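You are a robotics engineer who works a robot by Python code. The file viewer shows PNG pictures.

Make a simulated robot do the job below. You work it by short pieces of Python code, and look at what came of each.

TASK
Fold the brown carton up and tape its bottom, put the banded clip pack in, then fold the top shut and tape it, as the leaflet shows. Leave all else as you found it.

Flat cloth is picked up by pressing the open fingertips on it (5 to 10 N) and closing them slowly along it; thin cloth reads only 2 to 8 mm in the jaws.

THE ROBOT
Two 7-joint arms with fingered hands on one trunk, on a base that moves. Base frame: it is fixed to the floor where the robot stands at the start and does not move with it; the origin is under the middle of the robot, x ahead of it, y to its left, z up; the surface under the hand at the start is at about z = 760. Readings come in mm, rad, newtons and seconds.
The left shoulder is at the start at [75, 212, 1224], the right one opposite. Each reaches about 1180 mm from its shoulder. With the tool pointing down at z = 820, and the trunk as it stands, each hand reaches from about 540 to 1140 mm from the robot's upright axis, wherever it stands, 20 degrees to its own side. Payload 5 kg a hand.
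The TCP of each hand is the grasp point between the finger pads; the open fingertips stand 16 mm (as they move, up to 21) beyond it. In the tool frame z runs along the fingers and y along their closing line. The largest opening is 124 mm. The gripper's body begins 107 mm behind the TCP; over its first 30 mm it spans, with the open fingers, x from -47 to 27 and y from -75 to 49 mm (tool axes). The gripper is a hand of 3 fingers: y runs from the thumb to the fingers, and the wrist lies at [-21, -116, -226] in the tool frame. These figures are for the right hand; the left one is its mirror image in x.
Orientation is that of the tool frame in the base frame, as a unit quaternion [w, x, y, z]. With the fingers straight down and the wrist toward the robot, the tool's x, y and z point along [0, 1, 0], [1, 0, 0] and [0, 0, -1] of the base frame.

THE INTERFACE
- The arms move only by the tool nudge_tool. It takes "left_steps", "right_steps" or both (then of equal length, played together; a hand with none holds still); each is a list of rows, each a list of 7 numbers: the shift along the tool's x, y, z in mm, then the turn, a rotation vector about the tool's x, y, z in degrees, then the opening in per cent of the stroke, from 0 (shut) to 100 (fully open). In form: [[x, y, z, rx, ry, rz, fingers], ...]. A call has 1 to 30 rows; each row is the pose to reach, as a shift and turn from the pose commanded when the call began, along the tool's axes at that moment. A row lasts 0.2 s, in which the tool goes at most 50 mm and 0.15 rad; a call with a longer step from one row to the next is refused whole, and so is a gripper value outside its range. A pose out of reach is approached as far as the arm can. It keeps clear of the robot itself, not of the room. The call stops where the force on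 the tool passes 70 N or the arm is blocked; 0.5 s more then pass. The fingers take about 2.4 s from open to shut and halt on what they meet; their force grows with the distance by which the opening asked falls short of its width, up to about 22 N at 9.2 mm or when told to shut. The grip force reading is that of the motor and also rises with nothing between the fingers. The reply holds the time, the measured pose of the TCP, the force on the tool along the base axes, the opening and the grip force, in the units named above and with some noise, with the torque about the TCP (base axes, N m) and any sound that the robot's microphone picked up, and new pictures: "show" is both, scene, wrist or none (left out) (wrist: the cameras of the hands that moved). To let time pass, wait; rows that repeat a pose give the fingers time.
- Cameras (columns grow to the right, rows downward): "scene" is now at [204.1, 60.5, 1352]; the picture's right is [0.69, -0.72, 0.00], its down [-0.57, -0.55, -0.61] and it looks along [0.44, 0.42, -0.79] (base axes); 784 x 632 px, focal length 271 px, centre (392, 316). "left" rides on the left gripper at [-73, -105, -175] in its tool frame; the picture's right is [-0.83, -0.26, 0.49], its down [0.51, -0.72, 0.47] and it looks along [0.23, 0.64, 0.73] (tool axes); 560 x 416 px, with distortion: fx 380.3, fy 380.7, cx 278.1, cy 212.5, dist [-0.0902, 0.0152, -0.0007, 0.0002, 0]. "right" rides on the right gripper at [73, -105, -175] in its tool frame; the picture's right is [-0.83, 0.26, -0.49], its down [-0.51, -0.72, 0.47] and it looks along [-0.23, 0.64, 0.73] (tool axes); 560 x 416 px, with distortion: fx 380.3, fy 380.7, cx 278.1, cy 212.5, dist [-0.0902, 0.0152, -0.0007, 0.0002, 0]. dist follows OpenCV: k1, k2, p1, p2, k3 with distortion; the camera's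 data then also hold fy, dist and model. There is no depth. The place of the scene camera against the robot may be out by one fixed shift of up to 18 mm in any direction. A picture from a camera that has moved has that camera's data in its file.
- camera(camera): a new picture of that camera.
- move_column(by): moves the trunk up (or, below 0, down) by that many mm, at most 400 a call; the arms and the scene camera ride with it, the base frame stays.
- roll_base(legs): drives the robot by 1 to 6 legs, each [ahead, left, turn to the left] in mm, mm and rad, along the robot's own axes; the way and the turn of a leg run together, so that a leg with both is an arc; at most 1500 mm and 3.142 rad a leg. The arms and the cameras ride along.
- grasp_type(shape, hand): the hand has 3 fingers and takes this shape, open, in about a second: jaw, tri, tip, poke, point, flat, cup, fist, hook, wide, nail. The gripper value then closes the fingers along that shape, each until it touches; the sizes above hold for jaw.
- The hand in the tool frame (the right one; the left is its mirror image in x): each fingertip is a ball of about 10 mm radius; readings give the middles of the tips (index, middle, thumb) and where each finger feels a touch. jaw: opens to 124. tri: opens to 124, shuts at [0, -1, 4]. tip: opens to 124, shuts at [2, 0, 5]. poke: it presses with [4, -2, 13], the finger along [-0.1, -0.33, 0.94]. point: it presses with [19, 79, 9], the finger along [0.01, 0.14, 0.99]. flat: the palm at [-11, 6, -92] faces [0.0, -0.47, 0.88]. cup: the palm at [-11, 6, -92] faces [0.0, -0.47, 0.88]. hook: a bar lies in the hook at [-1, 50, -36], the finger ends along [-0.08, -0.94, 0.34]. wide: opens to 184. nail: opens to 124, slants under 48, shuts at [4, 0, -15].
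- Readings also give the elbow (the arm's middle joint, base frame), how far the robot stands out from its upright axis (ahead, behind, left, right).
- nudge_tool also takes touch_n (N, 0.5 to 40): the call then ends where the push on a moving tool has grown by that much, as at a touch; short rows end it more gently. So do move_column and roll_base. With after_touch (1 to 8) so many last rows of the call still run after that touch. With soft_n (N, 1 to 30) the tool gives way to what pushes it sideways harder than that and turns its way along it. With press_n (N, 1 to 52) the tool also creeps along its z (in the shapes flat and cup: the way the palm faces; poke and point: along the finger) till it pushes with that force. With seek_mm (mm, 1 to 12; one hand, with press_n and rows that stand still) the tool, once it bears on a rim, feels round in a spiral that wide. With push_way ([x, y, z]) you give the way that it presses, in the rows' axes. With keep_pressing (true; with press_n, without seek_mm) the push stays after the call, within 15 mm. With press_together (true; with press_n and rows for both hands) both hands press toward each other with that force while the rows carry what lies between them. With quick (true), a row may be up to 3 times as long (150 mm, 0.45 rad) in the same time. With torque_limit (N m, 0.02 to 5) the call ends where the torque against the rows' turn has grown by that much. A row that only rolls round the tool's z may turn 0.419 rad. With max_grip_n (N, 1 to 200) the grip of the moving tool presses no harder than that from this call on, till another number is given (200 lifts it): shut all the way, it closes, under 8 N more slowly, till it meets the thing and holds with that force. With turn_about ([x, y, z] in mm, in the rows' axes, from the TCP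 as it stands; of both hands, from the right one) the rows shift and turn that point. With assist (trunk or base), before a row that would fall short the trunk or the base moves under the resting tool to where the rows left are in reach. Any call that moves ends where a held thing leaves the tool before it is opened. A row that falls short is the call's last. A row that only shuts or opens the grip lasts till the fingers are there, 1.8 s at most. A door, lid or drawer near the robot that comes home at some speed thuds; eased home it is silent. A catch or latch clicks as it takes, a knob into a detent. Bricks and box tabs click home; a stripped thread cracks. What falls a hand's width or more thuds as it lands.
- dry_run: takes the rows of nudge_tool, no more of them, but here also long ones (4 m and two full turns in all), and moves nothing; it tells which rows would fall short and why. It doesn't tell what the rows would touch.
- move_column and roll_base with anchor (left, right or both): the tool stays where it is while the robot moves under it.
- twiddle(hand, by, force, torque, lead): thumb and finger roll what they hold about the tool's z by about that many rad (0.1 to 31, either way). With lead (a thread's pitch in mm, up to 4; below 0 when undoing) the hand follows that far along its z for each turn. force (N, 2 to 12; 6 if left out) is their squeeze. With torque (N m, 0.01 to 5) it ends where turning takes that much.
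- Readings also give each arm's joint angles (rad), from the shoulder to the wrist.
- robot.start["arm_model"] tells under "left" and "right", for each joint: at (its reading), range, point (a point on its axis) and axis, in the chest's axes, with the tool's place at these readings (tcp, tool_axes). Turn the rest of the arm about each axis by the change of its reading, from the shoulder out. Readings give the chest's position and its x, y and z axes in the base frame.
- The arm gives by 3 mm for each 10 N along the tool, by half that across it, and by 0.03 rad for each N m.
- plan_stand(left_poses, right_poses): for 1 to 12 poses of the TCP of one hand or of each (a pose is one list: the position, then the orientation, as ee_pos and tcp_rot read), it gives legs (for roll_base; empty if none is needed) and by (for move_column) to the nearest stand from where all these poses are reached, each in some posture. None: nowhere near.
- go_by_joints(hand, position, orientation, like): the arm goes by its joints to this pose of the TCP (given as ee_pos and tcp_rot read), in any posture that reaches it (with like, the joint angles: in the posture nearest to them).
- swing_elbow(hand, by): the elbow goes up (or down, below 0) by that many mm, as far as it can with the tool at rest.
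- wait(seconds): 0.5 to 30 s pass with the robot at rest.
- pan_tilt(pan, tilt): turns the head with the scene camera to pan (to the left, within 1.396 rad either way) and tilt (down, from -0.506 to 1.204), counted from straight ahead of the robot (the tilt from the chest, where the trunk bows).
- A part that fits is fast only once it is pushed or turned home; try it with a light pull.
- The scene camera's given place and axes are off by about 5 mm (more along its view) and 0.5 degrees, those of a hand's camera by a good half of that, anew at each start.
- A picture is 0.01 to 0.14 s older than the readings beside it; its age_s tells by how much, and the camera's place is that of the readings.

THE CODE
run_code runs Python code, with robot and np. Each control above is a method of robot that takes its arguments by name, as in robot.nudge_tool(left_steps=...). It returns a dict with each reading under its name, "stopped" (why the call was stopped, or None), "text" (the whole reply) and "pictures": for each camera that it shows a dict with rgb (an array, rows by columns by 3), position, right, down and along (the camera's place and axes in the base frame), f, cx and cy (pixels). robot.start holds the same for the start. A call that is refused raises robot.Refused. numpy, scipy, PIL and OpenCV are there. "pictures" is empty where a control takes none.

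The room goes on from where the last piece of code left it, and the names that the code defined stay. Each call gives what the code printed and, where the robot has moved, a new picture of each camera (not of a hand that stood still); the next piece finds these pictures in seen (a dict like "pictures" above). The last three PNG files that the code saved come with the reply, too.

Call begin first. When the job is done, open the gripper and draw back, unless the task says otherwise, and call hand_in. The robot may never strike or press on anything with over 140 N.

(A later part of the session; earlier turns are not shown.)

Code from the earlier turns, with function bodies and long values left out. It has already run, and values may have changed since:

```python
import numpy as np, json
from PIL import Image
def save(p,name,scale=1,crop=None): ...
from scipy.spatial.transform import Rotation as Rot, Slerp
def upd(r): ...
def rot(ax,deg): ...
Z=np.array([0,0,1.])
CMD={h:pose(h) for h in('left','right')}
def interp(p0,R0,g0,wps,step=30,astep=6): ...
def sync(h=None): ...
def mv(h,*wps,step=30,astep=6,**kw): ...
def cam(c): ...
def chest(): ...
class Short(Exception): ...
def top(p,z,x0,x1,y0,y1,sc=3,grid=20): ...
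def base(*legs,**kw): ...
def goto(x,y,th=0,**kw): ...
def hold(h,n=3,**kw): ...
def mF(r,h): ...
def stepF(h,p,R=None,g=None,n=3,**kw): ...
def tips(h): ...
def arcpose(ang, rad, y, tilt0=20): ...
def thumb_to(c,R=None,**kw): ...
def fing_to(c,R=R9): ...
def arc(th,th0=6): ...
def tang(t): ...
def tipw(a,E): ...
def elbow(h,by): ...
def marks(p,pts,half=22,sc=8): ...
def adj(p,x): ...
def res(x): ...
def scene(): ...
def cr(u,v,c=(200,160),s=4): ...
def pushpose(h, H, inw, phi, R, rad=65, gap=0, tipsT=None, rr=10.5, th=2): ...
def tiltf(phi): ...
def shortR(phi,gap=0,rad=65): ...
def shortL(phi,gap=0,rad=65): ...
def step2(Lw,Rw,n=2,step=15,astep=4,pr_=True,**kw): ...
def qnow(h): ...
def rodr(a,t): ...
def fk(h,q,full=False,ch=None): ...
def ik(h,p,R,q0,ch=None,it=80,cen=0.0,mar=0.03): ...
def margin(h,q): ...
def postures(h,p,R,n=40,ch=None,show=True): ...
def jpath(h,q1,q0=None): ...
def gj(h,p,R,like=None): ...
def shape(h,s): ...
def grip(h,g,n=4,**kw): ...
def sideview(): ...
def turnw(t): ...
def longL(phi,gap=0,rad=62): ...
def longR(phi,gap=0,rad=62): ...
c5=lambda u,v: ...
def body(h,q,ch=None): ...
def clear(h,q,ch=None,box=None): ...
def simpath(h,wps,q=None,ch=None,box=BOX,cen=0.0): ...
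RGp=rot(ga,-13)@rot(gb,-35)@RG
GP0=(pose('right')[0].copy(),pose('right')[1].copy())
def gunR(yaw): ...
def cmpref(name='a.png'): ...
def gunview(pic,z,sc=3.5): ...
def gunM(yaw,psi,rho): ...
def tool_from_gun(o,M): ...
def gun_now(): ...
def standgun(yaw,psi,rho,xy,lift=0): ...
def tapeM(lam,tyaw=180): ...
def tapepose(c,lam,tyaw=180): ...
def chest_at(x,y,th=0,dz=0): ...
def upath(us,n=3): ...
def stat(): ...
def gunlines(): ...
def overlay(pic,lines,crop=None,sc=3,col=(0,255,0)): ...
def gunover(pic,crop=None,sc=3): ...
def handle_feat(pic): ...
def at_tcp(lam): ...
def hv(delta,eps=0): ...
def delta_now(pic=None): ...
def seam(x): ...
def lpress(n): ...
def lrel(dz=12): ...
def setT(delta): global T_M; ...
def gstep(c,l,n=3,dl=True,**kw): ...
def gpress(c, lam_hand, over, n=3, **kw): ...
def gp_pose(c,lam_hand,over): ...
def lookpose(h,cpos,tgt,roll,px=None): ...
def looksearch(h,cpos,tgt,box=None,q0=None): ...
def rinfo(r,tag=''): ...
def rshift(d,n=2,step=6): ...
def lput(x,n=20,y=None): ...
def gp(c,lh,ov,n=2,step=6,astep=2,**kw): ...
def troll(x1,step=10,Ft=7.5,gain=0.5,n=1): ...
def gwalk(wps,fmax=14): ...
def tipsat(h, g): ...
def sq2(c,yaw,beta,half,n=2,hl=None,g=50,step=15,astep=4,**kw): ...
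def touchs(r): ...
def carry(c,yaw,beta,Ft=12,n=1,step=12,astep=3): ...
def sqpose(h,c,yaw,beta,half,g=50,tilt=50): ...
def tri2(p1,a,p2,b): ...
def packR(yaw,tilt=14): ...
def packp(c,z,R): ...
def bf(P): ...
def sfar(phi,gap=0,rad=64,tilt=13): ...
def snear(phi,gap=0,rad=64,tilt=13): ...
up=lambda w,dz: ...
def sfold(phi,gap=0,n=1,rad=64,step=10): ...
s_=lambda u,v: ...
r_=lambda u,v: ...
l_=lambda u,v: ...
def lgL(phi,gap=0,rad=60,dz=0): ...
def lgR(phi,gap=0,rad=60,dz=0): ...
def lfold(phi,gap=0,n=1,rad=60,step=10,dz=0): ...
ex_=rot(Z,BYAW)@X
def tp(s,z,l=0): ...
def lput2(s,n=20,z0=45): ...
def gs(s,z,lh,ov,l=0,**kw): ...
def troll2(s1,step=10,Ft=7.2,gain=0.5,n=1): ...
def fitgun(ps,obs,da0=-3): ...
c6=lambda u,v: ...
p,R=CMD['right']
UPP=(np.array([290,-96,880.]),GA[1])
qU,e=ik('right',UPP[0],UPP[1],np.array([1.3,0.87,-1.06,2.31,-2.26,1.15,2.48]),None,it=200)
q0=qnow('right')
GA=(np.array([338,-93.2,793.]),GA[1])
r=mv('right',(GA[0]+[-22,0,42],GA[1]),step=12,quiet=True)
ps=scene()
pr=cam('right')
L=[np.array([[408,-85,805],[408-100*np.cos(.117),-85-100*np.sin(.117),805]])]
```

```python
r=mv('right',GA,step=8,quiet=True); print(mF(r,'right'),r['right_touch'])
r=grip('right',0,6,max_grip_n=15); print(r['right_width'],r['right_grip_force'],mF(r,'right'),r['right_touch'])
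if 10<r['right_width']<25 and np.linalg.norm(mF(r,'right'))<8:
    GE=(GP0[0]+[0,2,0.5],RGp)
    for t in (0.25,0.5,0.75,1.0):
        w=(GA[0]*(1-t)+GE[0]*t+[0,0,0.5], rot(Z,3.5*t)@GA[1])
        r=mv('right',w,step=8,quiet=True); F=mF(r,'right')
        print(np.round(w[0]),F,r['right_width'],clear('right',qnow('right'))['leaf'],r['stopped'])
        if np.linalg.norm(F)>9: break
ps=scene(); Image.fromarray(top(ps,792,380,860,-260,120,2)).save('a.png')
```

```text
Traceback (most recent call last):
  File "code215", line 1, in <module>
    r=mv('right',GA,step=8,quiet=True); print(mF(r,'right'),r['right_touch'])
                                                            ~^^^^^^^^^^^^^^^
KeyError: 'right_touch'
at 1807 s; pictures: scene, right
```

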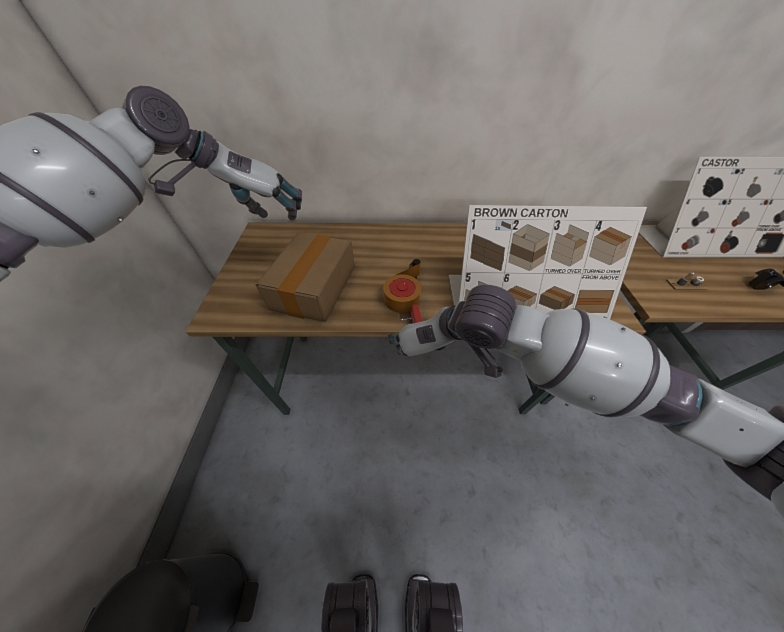

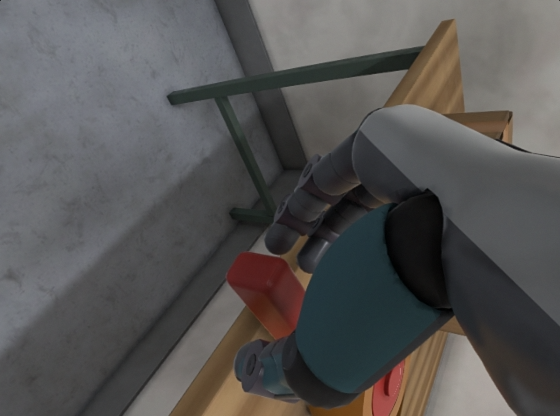

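```python
r=grip('right',0,6,max_grip_n=200); print(r['right_width'],r['right_grip_force'],mF(r,'right'),r.get('right_touch'))
if 10<r['right_width']<25 and np.linalg.norm(mF(r,'right'))<8:
    GE=(GP0[0]+[0,2,0.5],RGp)
    for t in (0.25,0.5,0.75,1.0):
        w=(GA[0]*(1-t)+GE[0]*t+[0,0,0.5], rot(Z,3.5*t)@GA[1])
        r=mv('right',w,step=8,quiet=True); F=mF(r,'right')
        print(np.round(w[0]),F,r['right_width'],clear('right',qnow('right'))['leaf'],r['stopped'])
        if np.linalg.norm(F)>9: break
ps=scene(); Image.fromarray(top(ps,792,380,860,-260,120,2)).save('a.png')
```

```text
15.4 21.3 [0.21 0.21 0.23] [[10.1, 12.3, 5.3], [-15.3, 8.8, 6.2], [-0.9, -11.3, 1.8]]
[378. -97. 794.] [0.  0.6 0.5] 15.2 (115, 'thumb') None
[ 418. -102.  794.] [-0.8 -0.5 -0.7] 15.2 (84, 'thumb') None
[ 457. -106.  794.] [-0.7  0.6  0.5] 14.6 (53, 'thumb') None
[ 497. -110.  794.] [-0.8  0.  -0.7] 14.5 (26, 'thumb') None
at 1816 s; pictures: scene, right, a.png
```

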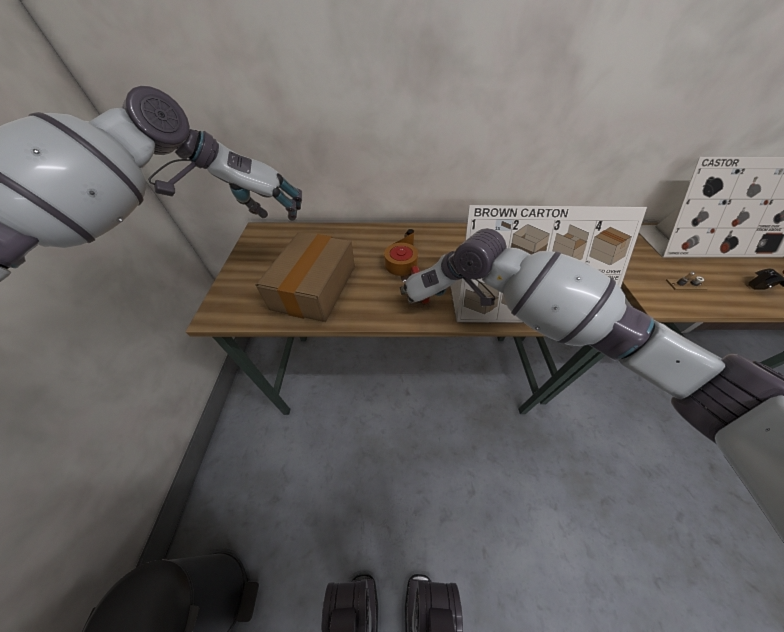

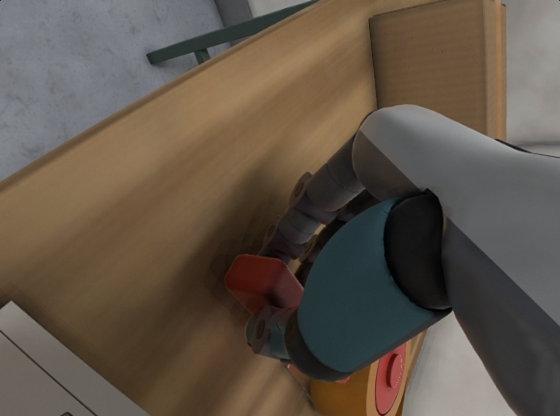

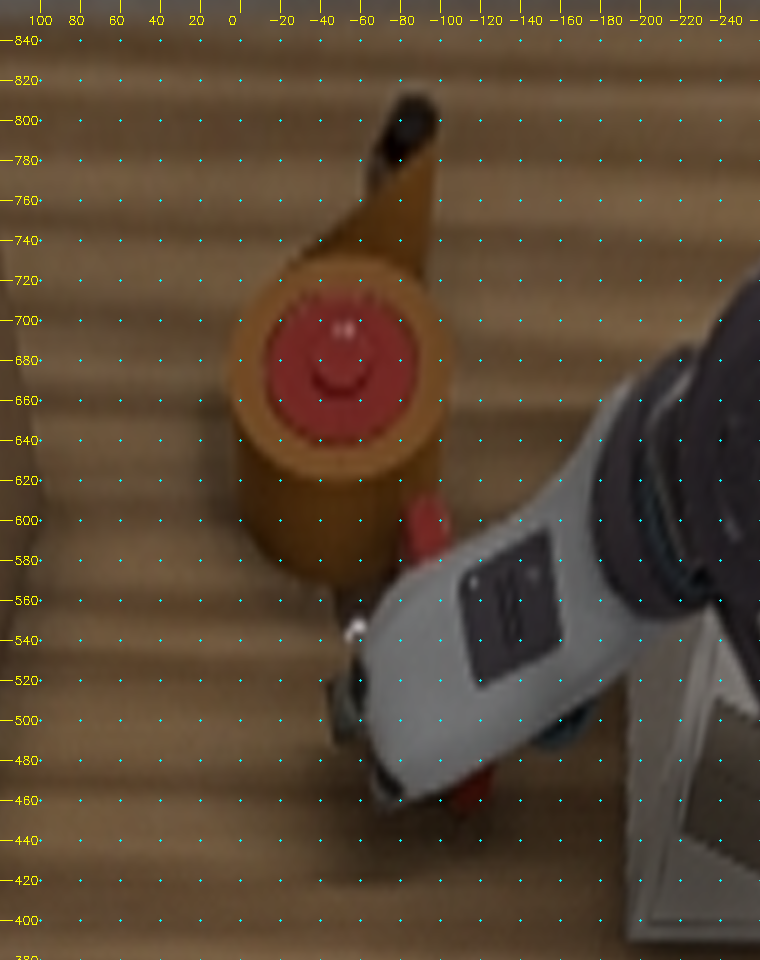

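```python
r=grip('right',42,5); print(r['right_width'],mF(r,'right'))
p,R=CMD['right']
r=mv('right',(p+[-25,-2,25],R),(p+[-70,0,70],R),(np.array([300,-96,890.]),R),step=12,quiet=True); print(mF(r,'right'),qnow('right'))
ps=scene()
p0=robot.start['pictures']['scene']
a=top(p0,813,380,860,-260,120,1.5); b=top(ps,813,380,860,-260,120,1.5)
Image.fromarray(np.hstack([a,b])).save('a.png')
save(p0,'b.png',1.5)
```

```text
49.4 [ 0.06 -0.02  0.07]
[-0.3 -0.7  0.4] [ 1.27  0.89 -1.01  2.32 -2.19  1.15  2.4 ]
at 1823 s; pictures: scene, right, a.png, b.png
```

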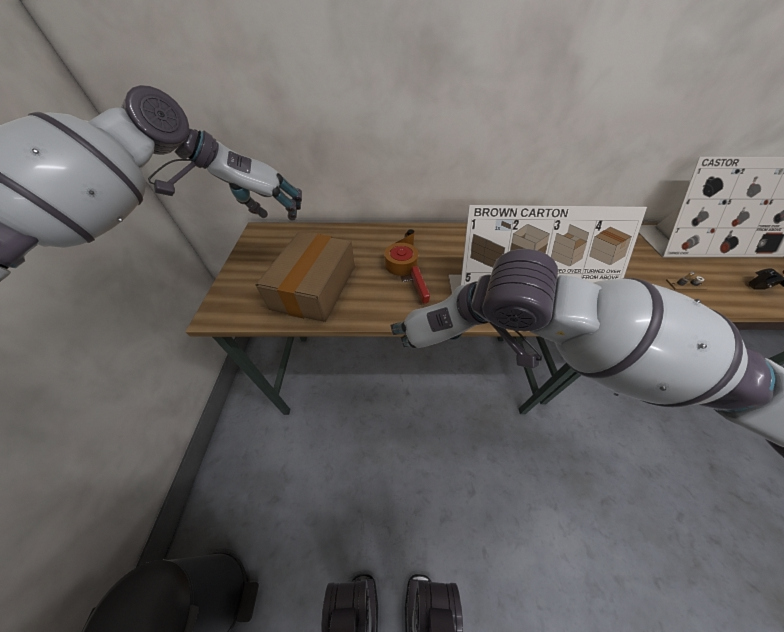

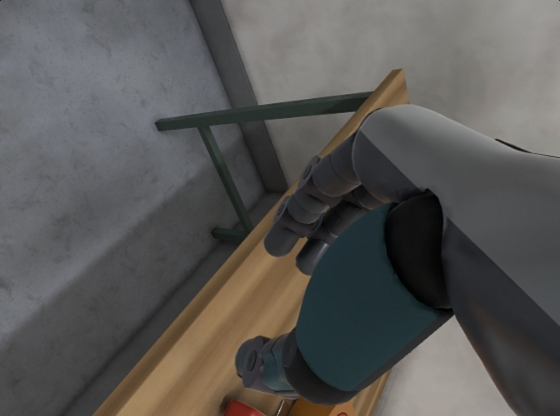

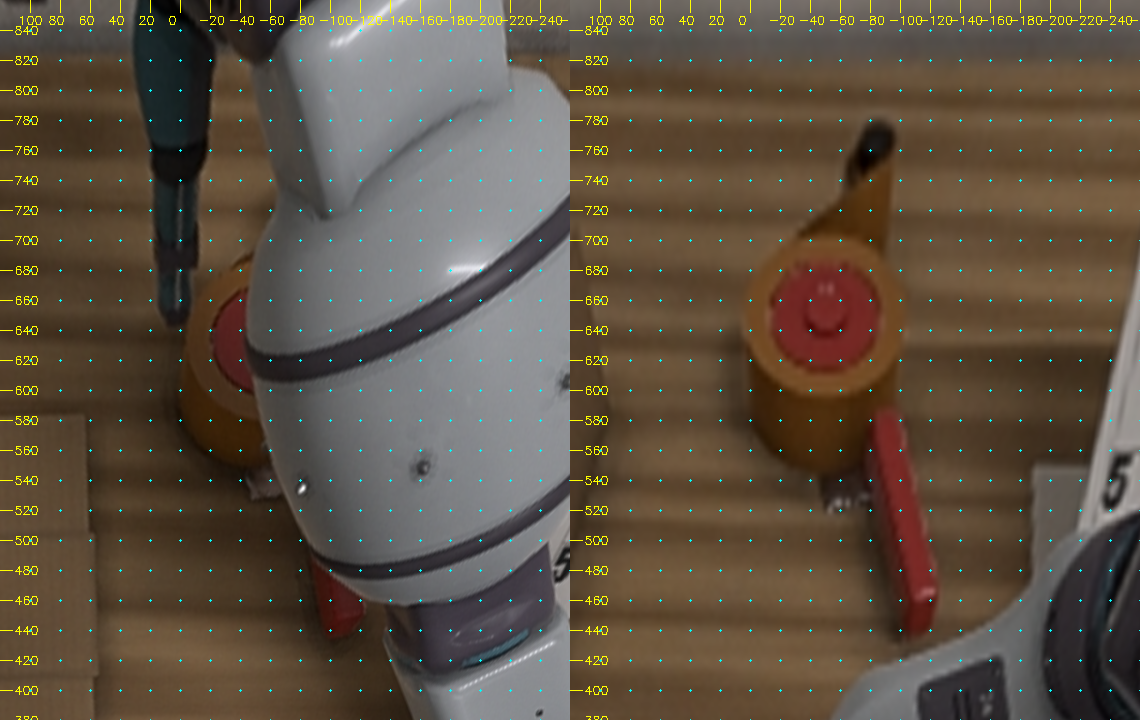

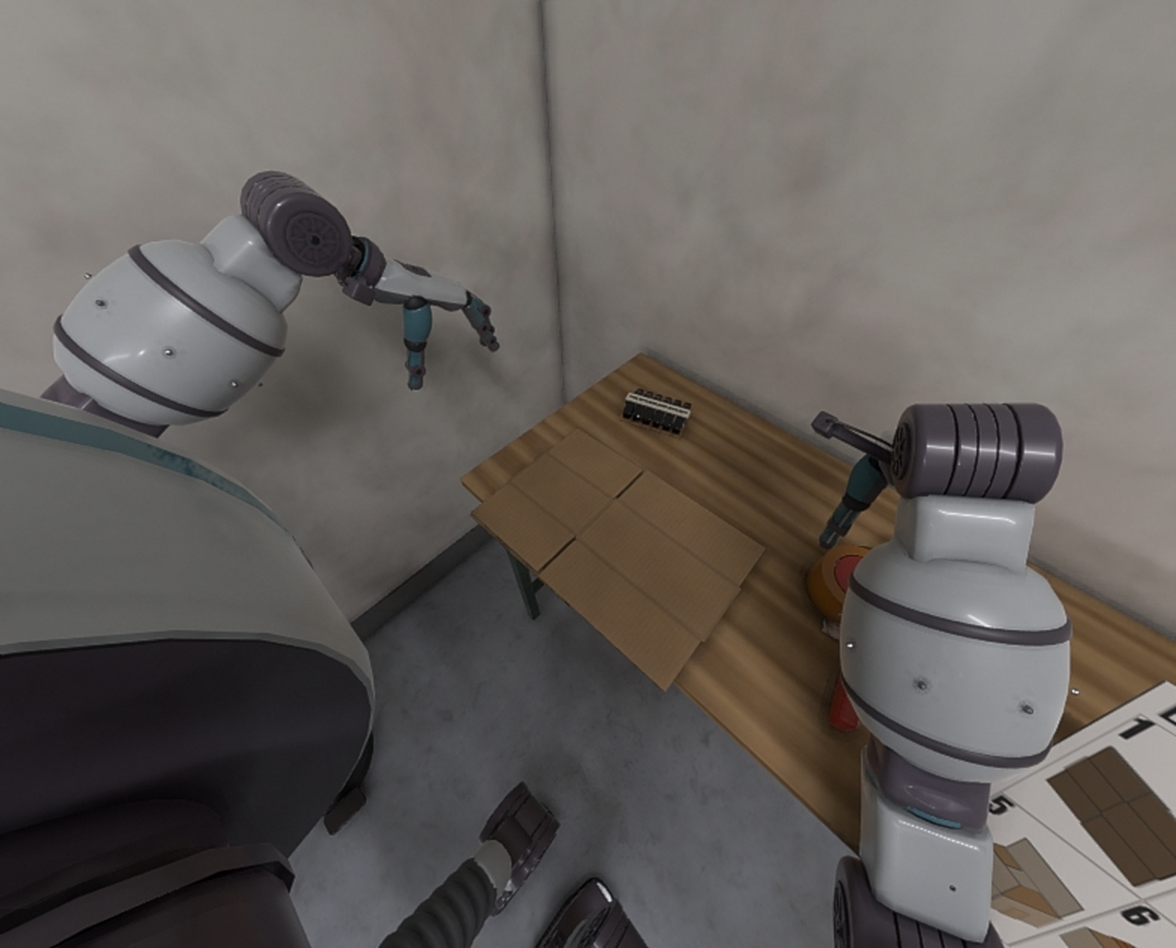

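```python
print(CMD['left'], qnow('left'))
```

```text
(array([577. , 269. , 995.3]), array([[ 0.9 ,  0.02,  0.43],
       [ 0.03, -1.  , -0.  ],
       [ 0.43,  0.02, -0.9 ]])) [ 1.67  0.91 -1.04  1.46  1.75 -1.11 -1.29]
at 1823 s; pictures: none, as the robot has not moved
```

```python
tgt=tp(122,815,0); q0=qnow('left'); res=[]
BX=(np.array([400,100,760]),np.array([700,340,868]))
for cx in (740,770,800):
  for cy in (250,320,400,460):
    for cz in (960,1030,1100):
      for roll in range(0,360,30):
        c=np.array([cx,cy,cz],float); p,R=lookpose('left',c,tgt,roll)
        if np.degrees(np.linalg.norm(Rot.from_matrix(R@CMD['left'][1].T).as_rotvec()))>100: continue
        tp_=[p+R@np.array(v) for v in ([0,45,8],[0,-45,8],[16,45,8])]
        dmin=min(min(np.linalg.norm(t-np.clip(t,*BX)),t[2]-760,895-t[0]) for t in tp_)
        if dmin<45: continue
        q,e=ik('left',p,R,q0,None,it=50)
        if e>0.005: continue
        cl=clear('left',q,None,BX); m=min(v[0] for v in cl.values())
        if m<45 or margin('left',q).min()<0.1: continue
        d=c-tgt; res.append((d@ex_/np.linalg.norm(d),cx,cy,cz,roll,m,dmin,np.abs(q-q0).max(),q))
res.sort(key=lambda x:-x[0])
for x in res[:12]: print(np.round(x[:8],2),x[8])
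```

```text
at 1823 s; pictures: none, as the robot has not moved
```

```python
res=[]; cnt=[0,0,0,0]
for px in ((420,170),(480,80),(480,330),(330,60)):
 for cx in (730,760,790):
  for cy in (260,340,420,480):
    for cz in (900,980,1060,1140):
      for roll in range(0,360,30):
        c=np.array([cx,cy,cz],float); p,R=lookpose('left',c,tgt,roll,px)
        if np.degrees(np.linalg.norm(Rot.from_matrix(R@CMD['left'][1].T).as_rotvec()))>150: continue
        cnt[0]+=1
        tp_=[p+R@np.array(v) for v in ([0,45,8],[0,-45,8],[16,45,8])]
        dmin=min(min(np.linalg.norm(t-np.clip(t,*BX)),t[2]-760,895-t[0]) for t in tp_)
        wr=p+R@np.array([21,-116,-226])
        if dmin<40 or wr[0]>790: continue
        cnt[1]+=1
        q,e=ik('left',p,R,q0,None,it=40)
        if e>0.005: continue
        cnt[2]+=1
        cl=clear('left',q,None,BX); m=min(v[0] for v in cl.values())
        if m<40 or margin('left',q).min()<0.05: continue
        d=c-tgt; res.append((d@ex_/np.linalg.norm(d),cx,cy,cz,roll,m,dmin,np.abs(q-q0).max(),q,px))
res.sort(key=lambda x:-x[0]); print(cnt,len(res))
for x in res[:12]: print(np.round(x[:8],2),x[8],x[9])
```

```text
[1900, 518, 3, 0] 3
[   0.13  730.    260.   1140.    300.    137.     49.69    1.97] [ 1.98  0.28 -1.32  0.22  1.42 -1.82  0.68] (420, 170)
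[   0.13  730.    260.   1140.     30.    140.     41.2     2.2 ] [ 1.91  0.44 -1.24  0.6   1.16 -1.57  0.91] (480, 330)
[   0.07  730.    340.   1140.    120.    140.     44.24    2.14] [ 1.92  0.47 -1.24  0.46  1.37 -1.53  0.85] (480, 330)
at 1823 s; pictures: none, as the robot has not moved
```

```python
ch=chest(); print(ch)
ch2=(np.array(ch[0])+[200,0,0],ch[1])
res=[]; cnt=[0,0,0,0]
for px in ((420,170),(480,80),(480,330)):
 for cx in (760,790,820):
  for cy in (260,340,420,480):
    for cz in (900,980,1060):
      for roll in range(0,360,30):
        c=np.array([cx,cy,cz],float); p,R=lookpose('left',c,tgt,roll,px)
        if np.degrees(np.linalg.norm(Rot.from_matrix(R@CMD['left'][1].T).as_rotvec()))>150: continue
        cnt[0]+=1
        tp_=[p+R@np.array(v) for v in ([0,45,8],[0,-45,8],[16,45,8])]
        dmin=min(min(np.linalg.norm(t-np.clip(t,*BX)),t[2]-760,895-t[0]) for t in tp_)
        wr=p+R@np.array([21,-116,-226])
        if dmin<40 or wr[0]>790: continue
        cnt[1]+=1
        q,e=ik('left',p,R,q0,ch2,it=40)
        if e>0.005: continue
        cnt[2]+=1
        cl=clear('left',q,ch2,BX); m=min(v[0] for v in cl.values())
        if m<40 or margin('left',q).min()<0.1: continue
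        d=c-tgt; res.append((d@ex_/np.linalg.norm(d),cx,cy,cz,roll,m,dmin,np.abs(q-q0).max(),q,px,p,R))
res.sort(key=lambda x:-x[0]); print(cnt,len(res))
for x in res[:16]: print(np.round(x[:8],2),x[8],x[9],x[10].round())
```

```text
(array([-229.2,  -22.1, 1243.4]), array([[ 0.89,  0.  ,  0.46],
       [-0.  ,  1.  , -0.  ],
       [-0.46,  0.  ,  0.89]]))
[1062, 146, 37, 0] 24
[  0.36 760.   260.   980.   210.    45.    46.61   1.07] [ 1.63  0.53 -1.12  1.13  1.91 -1.54 -2.36] (480, 80) [746.  78. 862.]
[  0.36 760.   260.   980.   240.    75.    40.67   1.49] [ 1.56  0.6  -1.03  1.28  2.   -1.68 -2.78] (480, 80) [684.  73. 900.]
[  0.27 760.   340.   900.   300.    42.    57.12   1.43] [ 1.46  0.56 -0.82  0.96  2.32 -1.69 -2.72] (480, 80) [742. 125. 918.]
[   0.27  760.    260.   1060.    180.     45.     62.49    0.87] [ 1.73  0.55 -1.16  1.19  1.77 -1.5  -2.17] (480, 80) [782. 102. 914.]
[   0.27  760.    260.   1060.    210.     83.     64.55    1.29] [ 1.67  0.62 -1.08  1.34  1.89 -1.61 -2.58] (480, 80) [719.  82. 944.]
[  0.22 760.   340.   980.   270.    68.    71.2    1.44] [ 1.51  0.66 -0.89  1.19  2.16 -1.6  -2.73] (480, 80) [733. 128. 946.]
[   0.18  760.    340.   1060.    240.     59.     62.52    1.18] [ 1.68  0.66 -1.06  1.22  1.95 -1.68 -2.47] (420, 170) [733. 159. 944.]
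[   0.18  760.    340.   1060.    240.     78.    106.03    1.36] [ 1.61  0.7  -0.94  1.29  2.05 -1.58 -2.65] (480, 80) [740. 136. 989.]
[  0.13 760.   420.   900.     0.    53.    55.11   1.59] [ 1.46  0.63 -0.8   0.89  2.33 -1.84 -2.88] (420, 170) [726. 207. 920.]
[  0.13 760.   420.   900.   330.    57.    91.29   1.55] [ 1.43  0.61 -0.7   0.87  2.42 -1.74 -2.84] (480, 80) [761. 210. 955.]
[   0.12  790.    480.   1060.    180.     69.     59.57    1.63] [ 1.68  0.78 -1.21  0.7   1.95 -1.51  0.34] (480, 330) [738. 404. 864.]
[  0.11 760.   420.   980.   330.    56.    70.05   1.42] [ 1.55  0.69 -0.89  1.05  2.19 -1.74 -2.72] (420, 170) [735. 208. 942.]
[  0.11 760.   420.   980.   300.    66.    92.07   1.48] [ 1.49  0.7  -0.78  1.06  2.29 -1.63 -2.77] (480, 80) [760. 203. 984.]
[   0.09  760.    420.   1060.    300.     68.    105.68    1.39] [ 1.63  0.74 -0.93  1.18  2.08 -1.72 -2.68] (420, 170) [734. 218. 985.]
[   0.09  760.    420.   1060.    270.     74.     90.97    1.4 ] [ 1.58  0.74 -0.83  1.18  2.18 -1.6  -2.69] (480, 80) [ 761.  206. 1025.]
[  0.06 760.   480.   900.   330.    45.    59.44   1.44] [ 1.52  0.59 -0.71  0.62  2.42 -1.78 -2.74] (480, 80) [798. 273. 951.]
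at 1823 s; pictures: none, as the robot has not moved
```

```python
print(clear('right',qnow('right'),ch2,BX))
pR,RR=CMD['right']
qr=simpath('right',[(np.array([250,-130,930.]),RR)],box=None); print(clear('right',qr,ch2,BX))
best=res[4]; LK=(best[10],best[11])
pL,RL=CMD['left']
ql=simpath('left',[(np.array([470,290,1040.]),RL)],box=BX); print(clear('left',ql,ch2,BX))
simpath('left',[(np.array([690,200,1030.]),interp(pL,RL,0,[LK],1e3,45)[0][1]),(LK[0]+[0,10,50],LK[1]),LK],q=ql,ch=ch2,box=BX)
```

```text
{'leaf': (69, 'thumb'), 'table': (187, 'thumb'), 'wall': (412, 'thumb'), 'box': (231, 'palm')}
[ 250. -130.  930.] e 0.000 [ 1.27  1.01 -0.96  2.47 -2.12  1.16  2.44] m 0.05 el [   0. -624. 1052.] {'leaf': (281, 'thumb'), 'table': (280, 'thumb'), 'wall': (661, 'thumb')}
{'leaf': (113, 'thumb'), 'table': (225, 'thumb'), 'wall': (461, 'thumb'), 'box': (281, 'palm')}
[ 470.  290. 1040.] e 0.000 [ 1.64  1.13 -0.99  1.77  1.8  -1.1  -1.17] m 0.75 el [   7.  610. 1159.] {'leaf': (538, 'palm'), 'table': (332, 'thumb'), 'wall': (120, 'elbow'), 'box': (224, 'thumb')}
{'leaf': (519, 'palm'), 'table': (332, 'thumb'), 'wall': (120, 'elbow'), 'box': (224, 'thumb')}
[ 690.  200. 1030.] e 0.000 [ 1.65  0.92 -0.98  1.6   1.96 -1.36 -1.89] m 0.65 el [ 285.  552. 1129.] {'leaf': (459, 'palm'), 'table': (281, 'elbow'), 'wall': (170, 'wrist'), 'box': (212, 'thumb')}
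[719.  92. 994.] e 0.000 [ 1.72  0.63 -1.05  1.35  1.92 -1.66 -2.55] m 0.35 el [ 376.  447. 1117.] {'leaf': (371, 'thumb'), 'table': (257, 'elbow'), 'wall': (83, 'wrist'), 'box': (171, 'elbow')}
[719.  82. 944.] e 0.000 [ 1.66  0.62 -1.08  1.34  1.89 -1.61 -2.58] m 0.39 el [ 373.  441. 1095.] {'leaf': (353, 'palm'), 'table': (235, 'elbow'), 'wall': (83, 'wrist'), 'box': (135, 'thumb')}
at 1823 s; pictures: none, as the robot has not moved
```

```python
r=mv('right',(np.array([265,-110,960.]),RR),step=15,quiet=True)
r=mv('left',(np.array([470,290,1040.]),RL),step=20,quiet=True)
print(clear('right',qnow('right'),ch2,BX),clear('left',qnow('left'),ch2,BX))
r=goto(-86,-23,0.0); sync('left'); sync('right'); print(r['robot x, y, heading'],r['stopped'])
print(clear('right',qnow('right'),None,BX),clear('left',qnow('left'),None,BX))
r=mv('left',(np.array([690,200,1030.]),interp(pL,RL,0,[LK],1e3,45)[0][1]),step=20,astep=5,quiet=True); print(clear('left',qnow('left'),None,BX),mF(r,'left'))
r=mv('left',(LK[0]+[0,10,50],LK[1]),step=15,astep=4,quiet=True); print(clear('left',qnow('left'),None,BX),mF(r,'left'))
save(cam('left'),'a.png',2)
```

```text
{'leaf': (120, 'thumb'), 'table': (221, 'elbow'), 'wall': (445, 'thumb'), 'box': (280, 'thumb')} {'leaf': (516, 'palm'), 'table': (330, 'thumb'), 'wall': (120, 'elbow'), 'box': (222, 'thumb')}
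base [-88.8, -22.4, -0.002] None
[-88.8, -22.4, -0.002] None
{'leaf': (127, 'thumb'), 'table': (226, 'elbow'), 'wall': (452, 'thumb'), 'box': (282, 'thumb')} {'leaf': (516, 'palm'), 'table': (332, 'thumb'), 'wall': (121, 'elbow'), 'box': (224, 'thumb')}
{'leaf': (460, 'palm'), 'table': (276, 'elbow'), 'wall': (171, 'wrist'), 'box': (212, 'thumb')} [ 0.2 -0.1 -0.1]
{'leaf': (373, 'thumb'), 'table': (253, 'elbow'), 'wall': (83, 'wrist'), 'box': (166, 'elbow')} [-1.3 -0.4  0.5]
at 1833 s; pictures: scene, right, left, a.png
```

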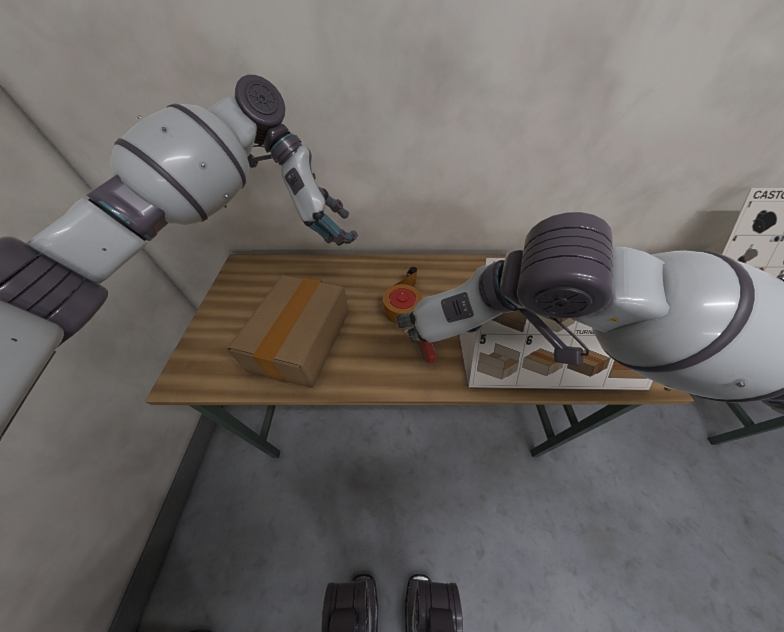

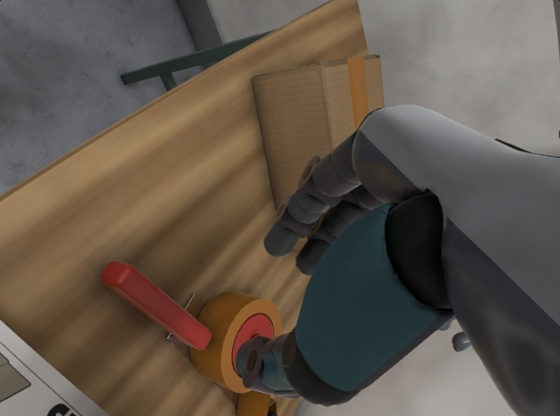

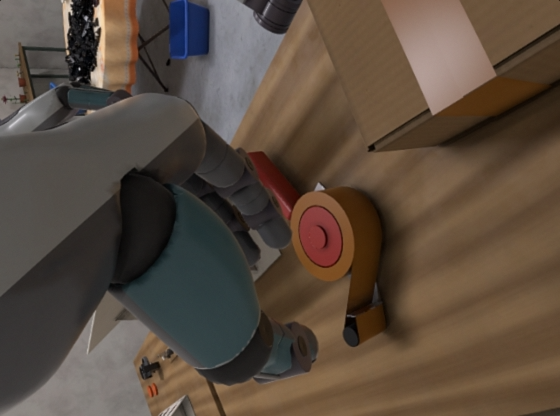

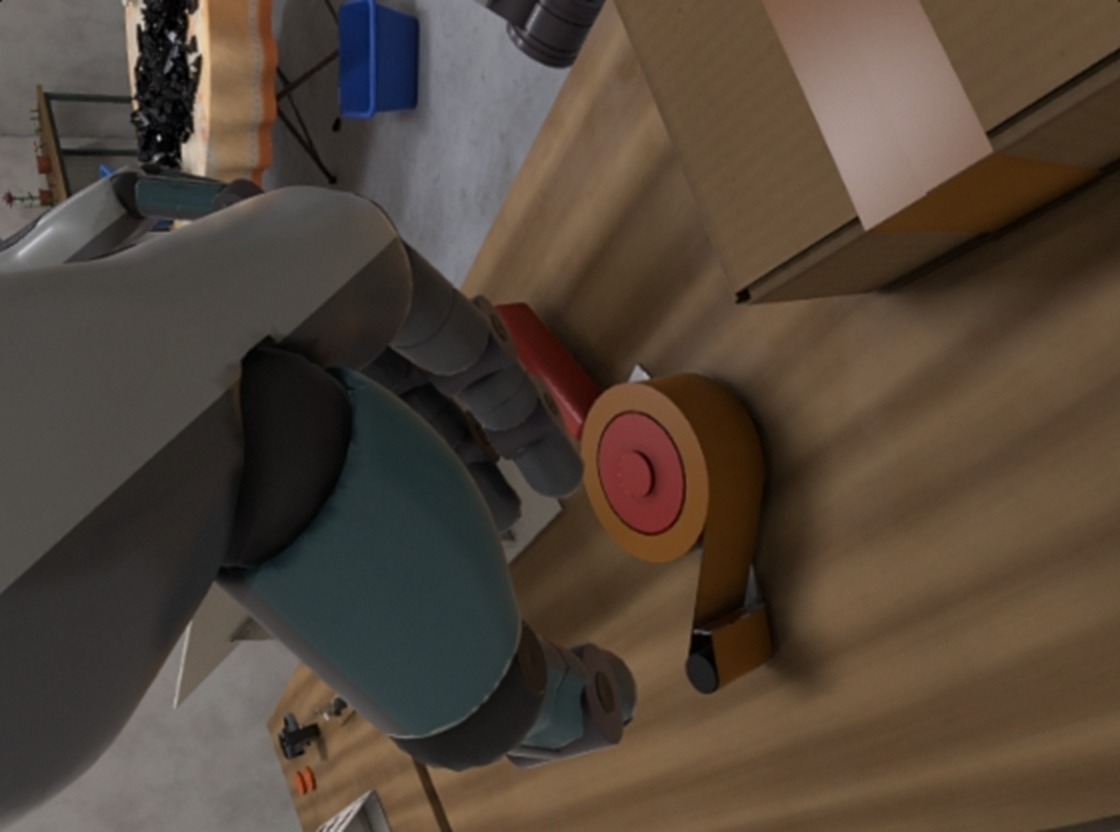

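```python
r=mv('left',(np.array([690,200,1030.]),interp(pL,RL,0,[LK],1e3,45)[0][1]),step=15,astep=4,quiet=True)
r=mv('left',(np.array([650,280,1050.]),RL),step=20,astep=5,quiet=True); print(clear('left',qnow('left'),None,BX),mF(r,'left'))
r=goto(-340,-23,0.0); sync('left'); sync('right'); print(r['robot x, y, heading'],r['stopped'])
grip('left',100,6); r=grip('right',100,6)
r=upd(robot.wait(seconds=5)); print(r['left_width'],r['right_width'],mF(r,'left'),mF(r,'right'),[x for x in r['text'].split('\n') if 'heard' in x])
ps=scene(); save(ps,'a.png',4,(200,170,500,370))
a=top(p0,760,340,900,-660,560,0.9); b=top(ps,760,340,900,-660,560,0.9)
Image.fromarray(np.vstack([a,b])).save('b.png')
```

```text
{'leaf': (509, 'palm'), 'table': (341, 'thumb'), 'wall': (118, 'elbow'), 'box': (233, 'thumb')} [ 0.2 -0.7  0.3]
base [-340.3, -23.5, -0.005] None
[-340.3, -23.5, -0.005] None
117.6 117.4 [ 0.19  0.04 -0.04] [-0.12  0.02 -0.04] []
at 1855 s; pictures: scene, right, left, a.png, b.png
```

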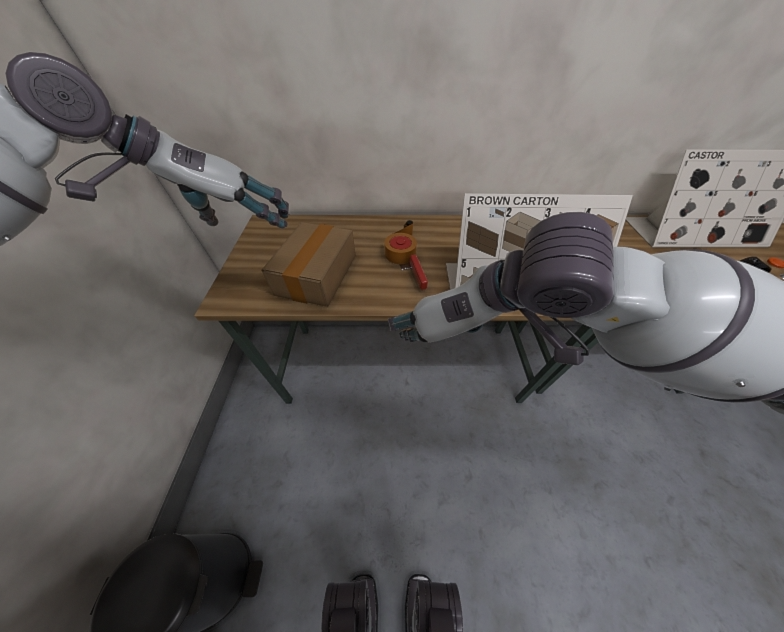

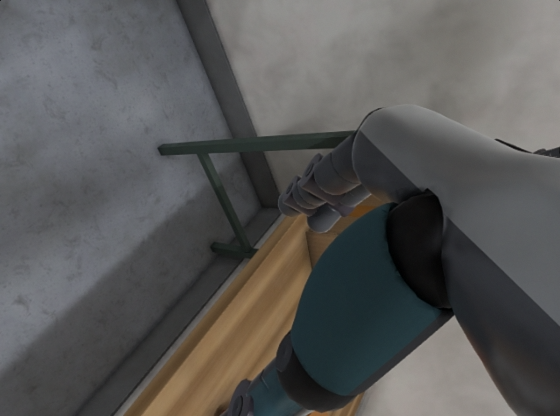

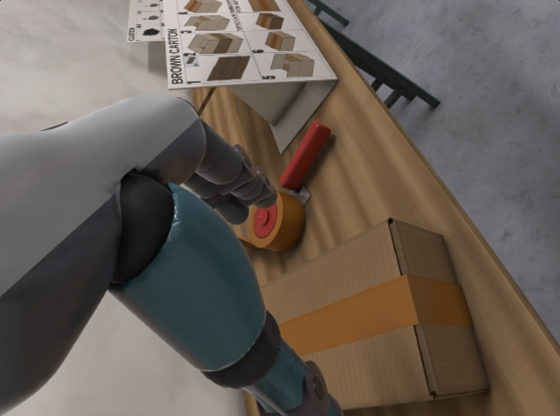

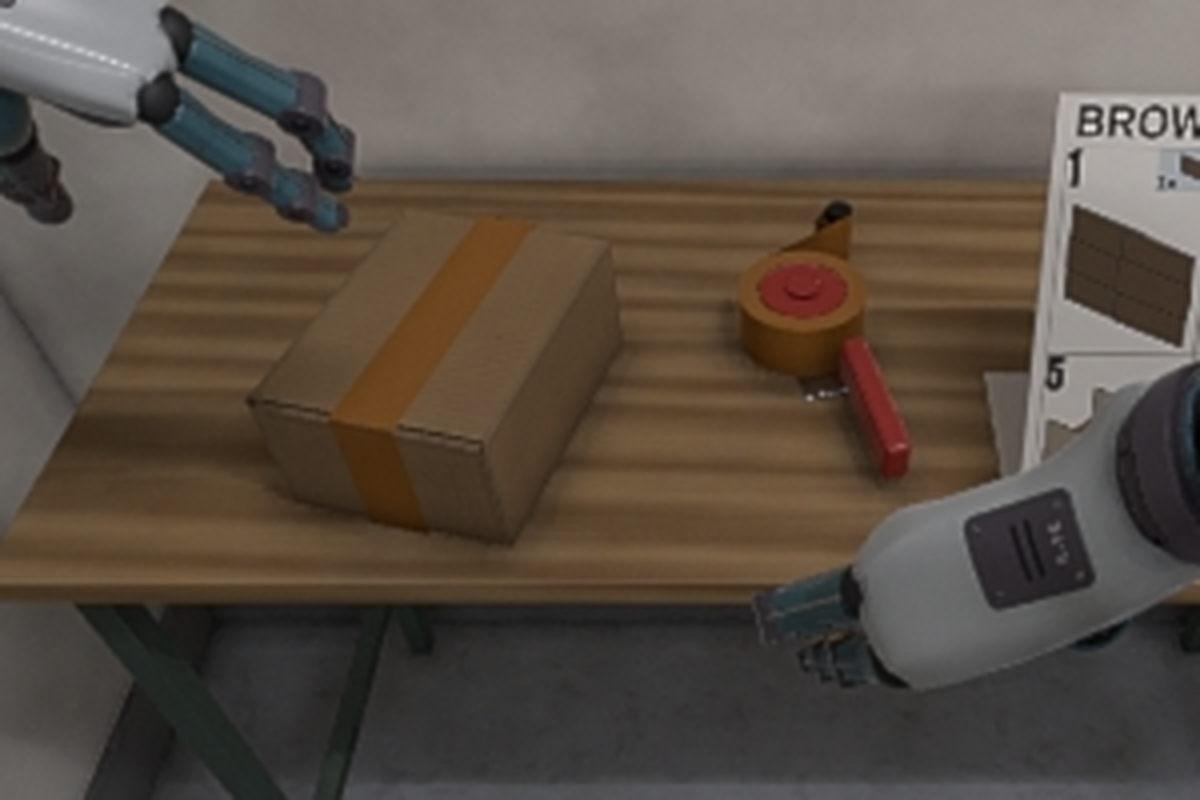

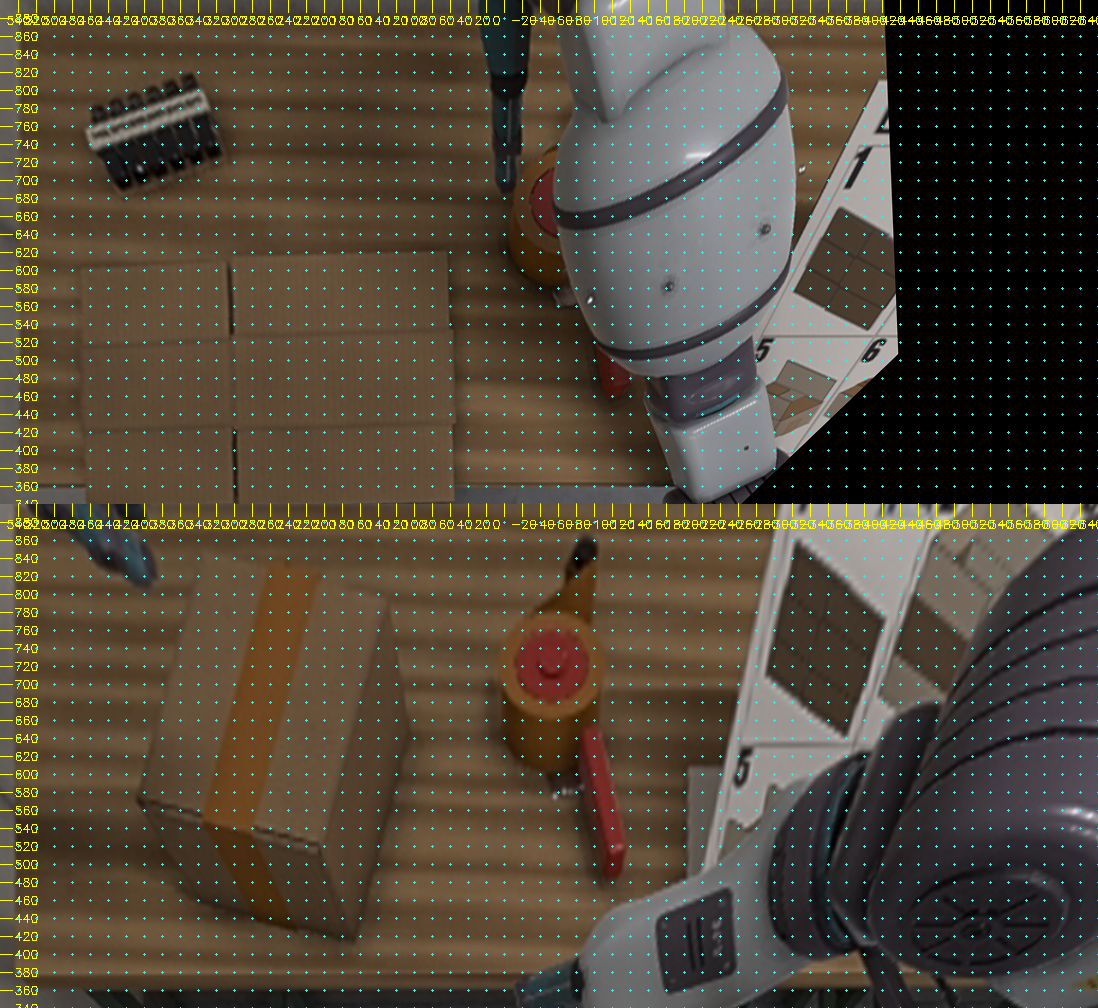

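Request:
hand_in()

```text
Handed in.
```

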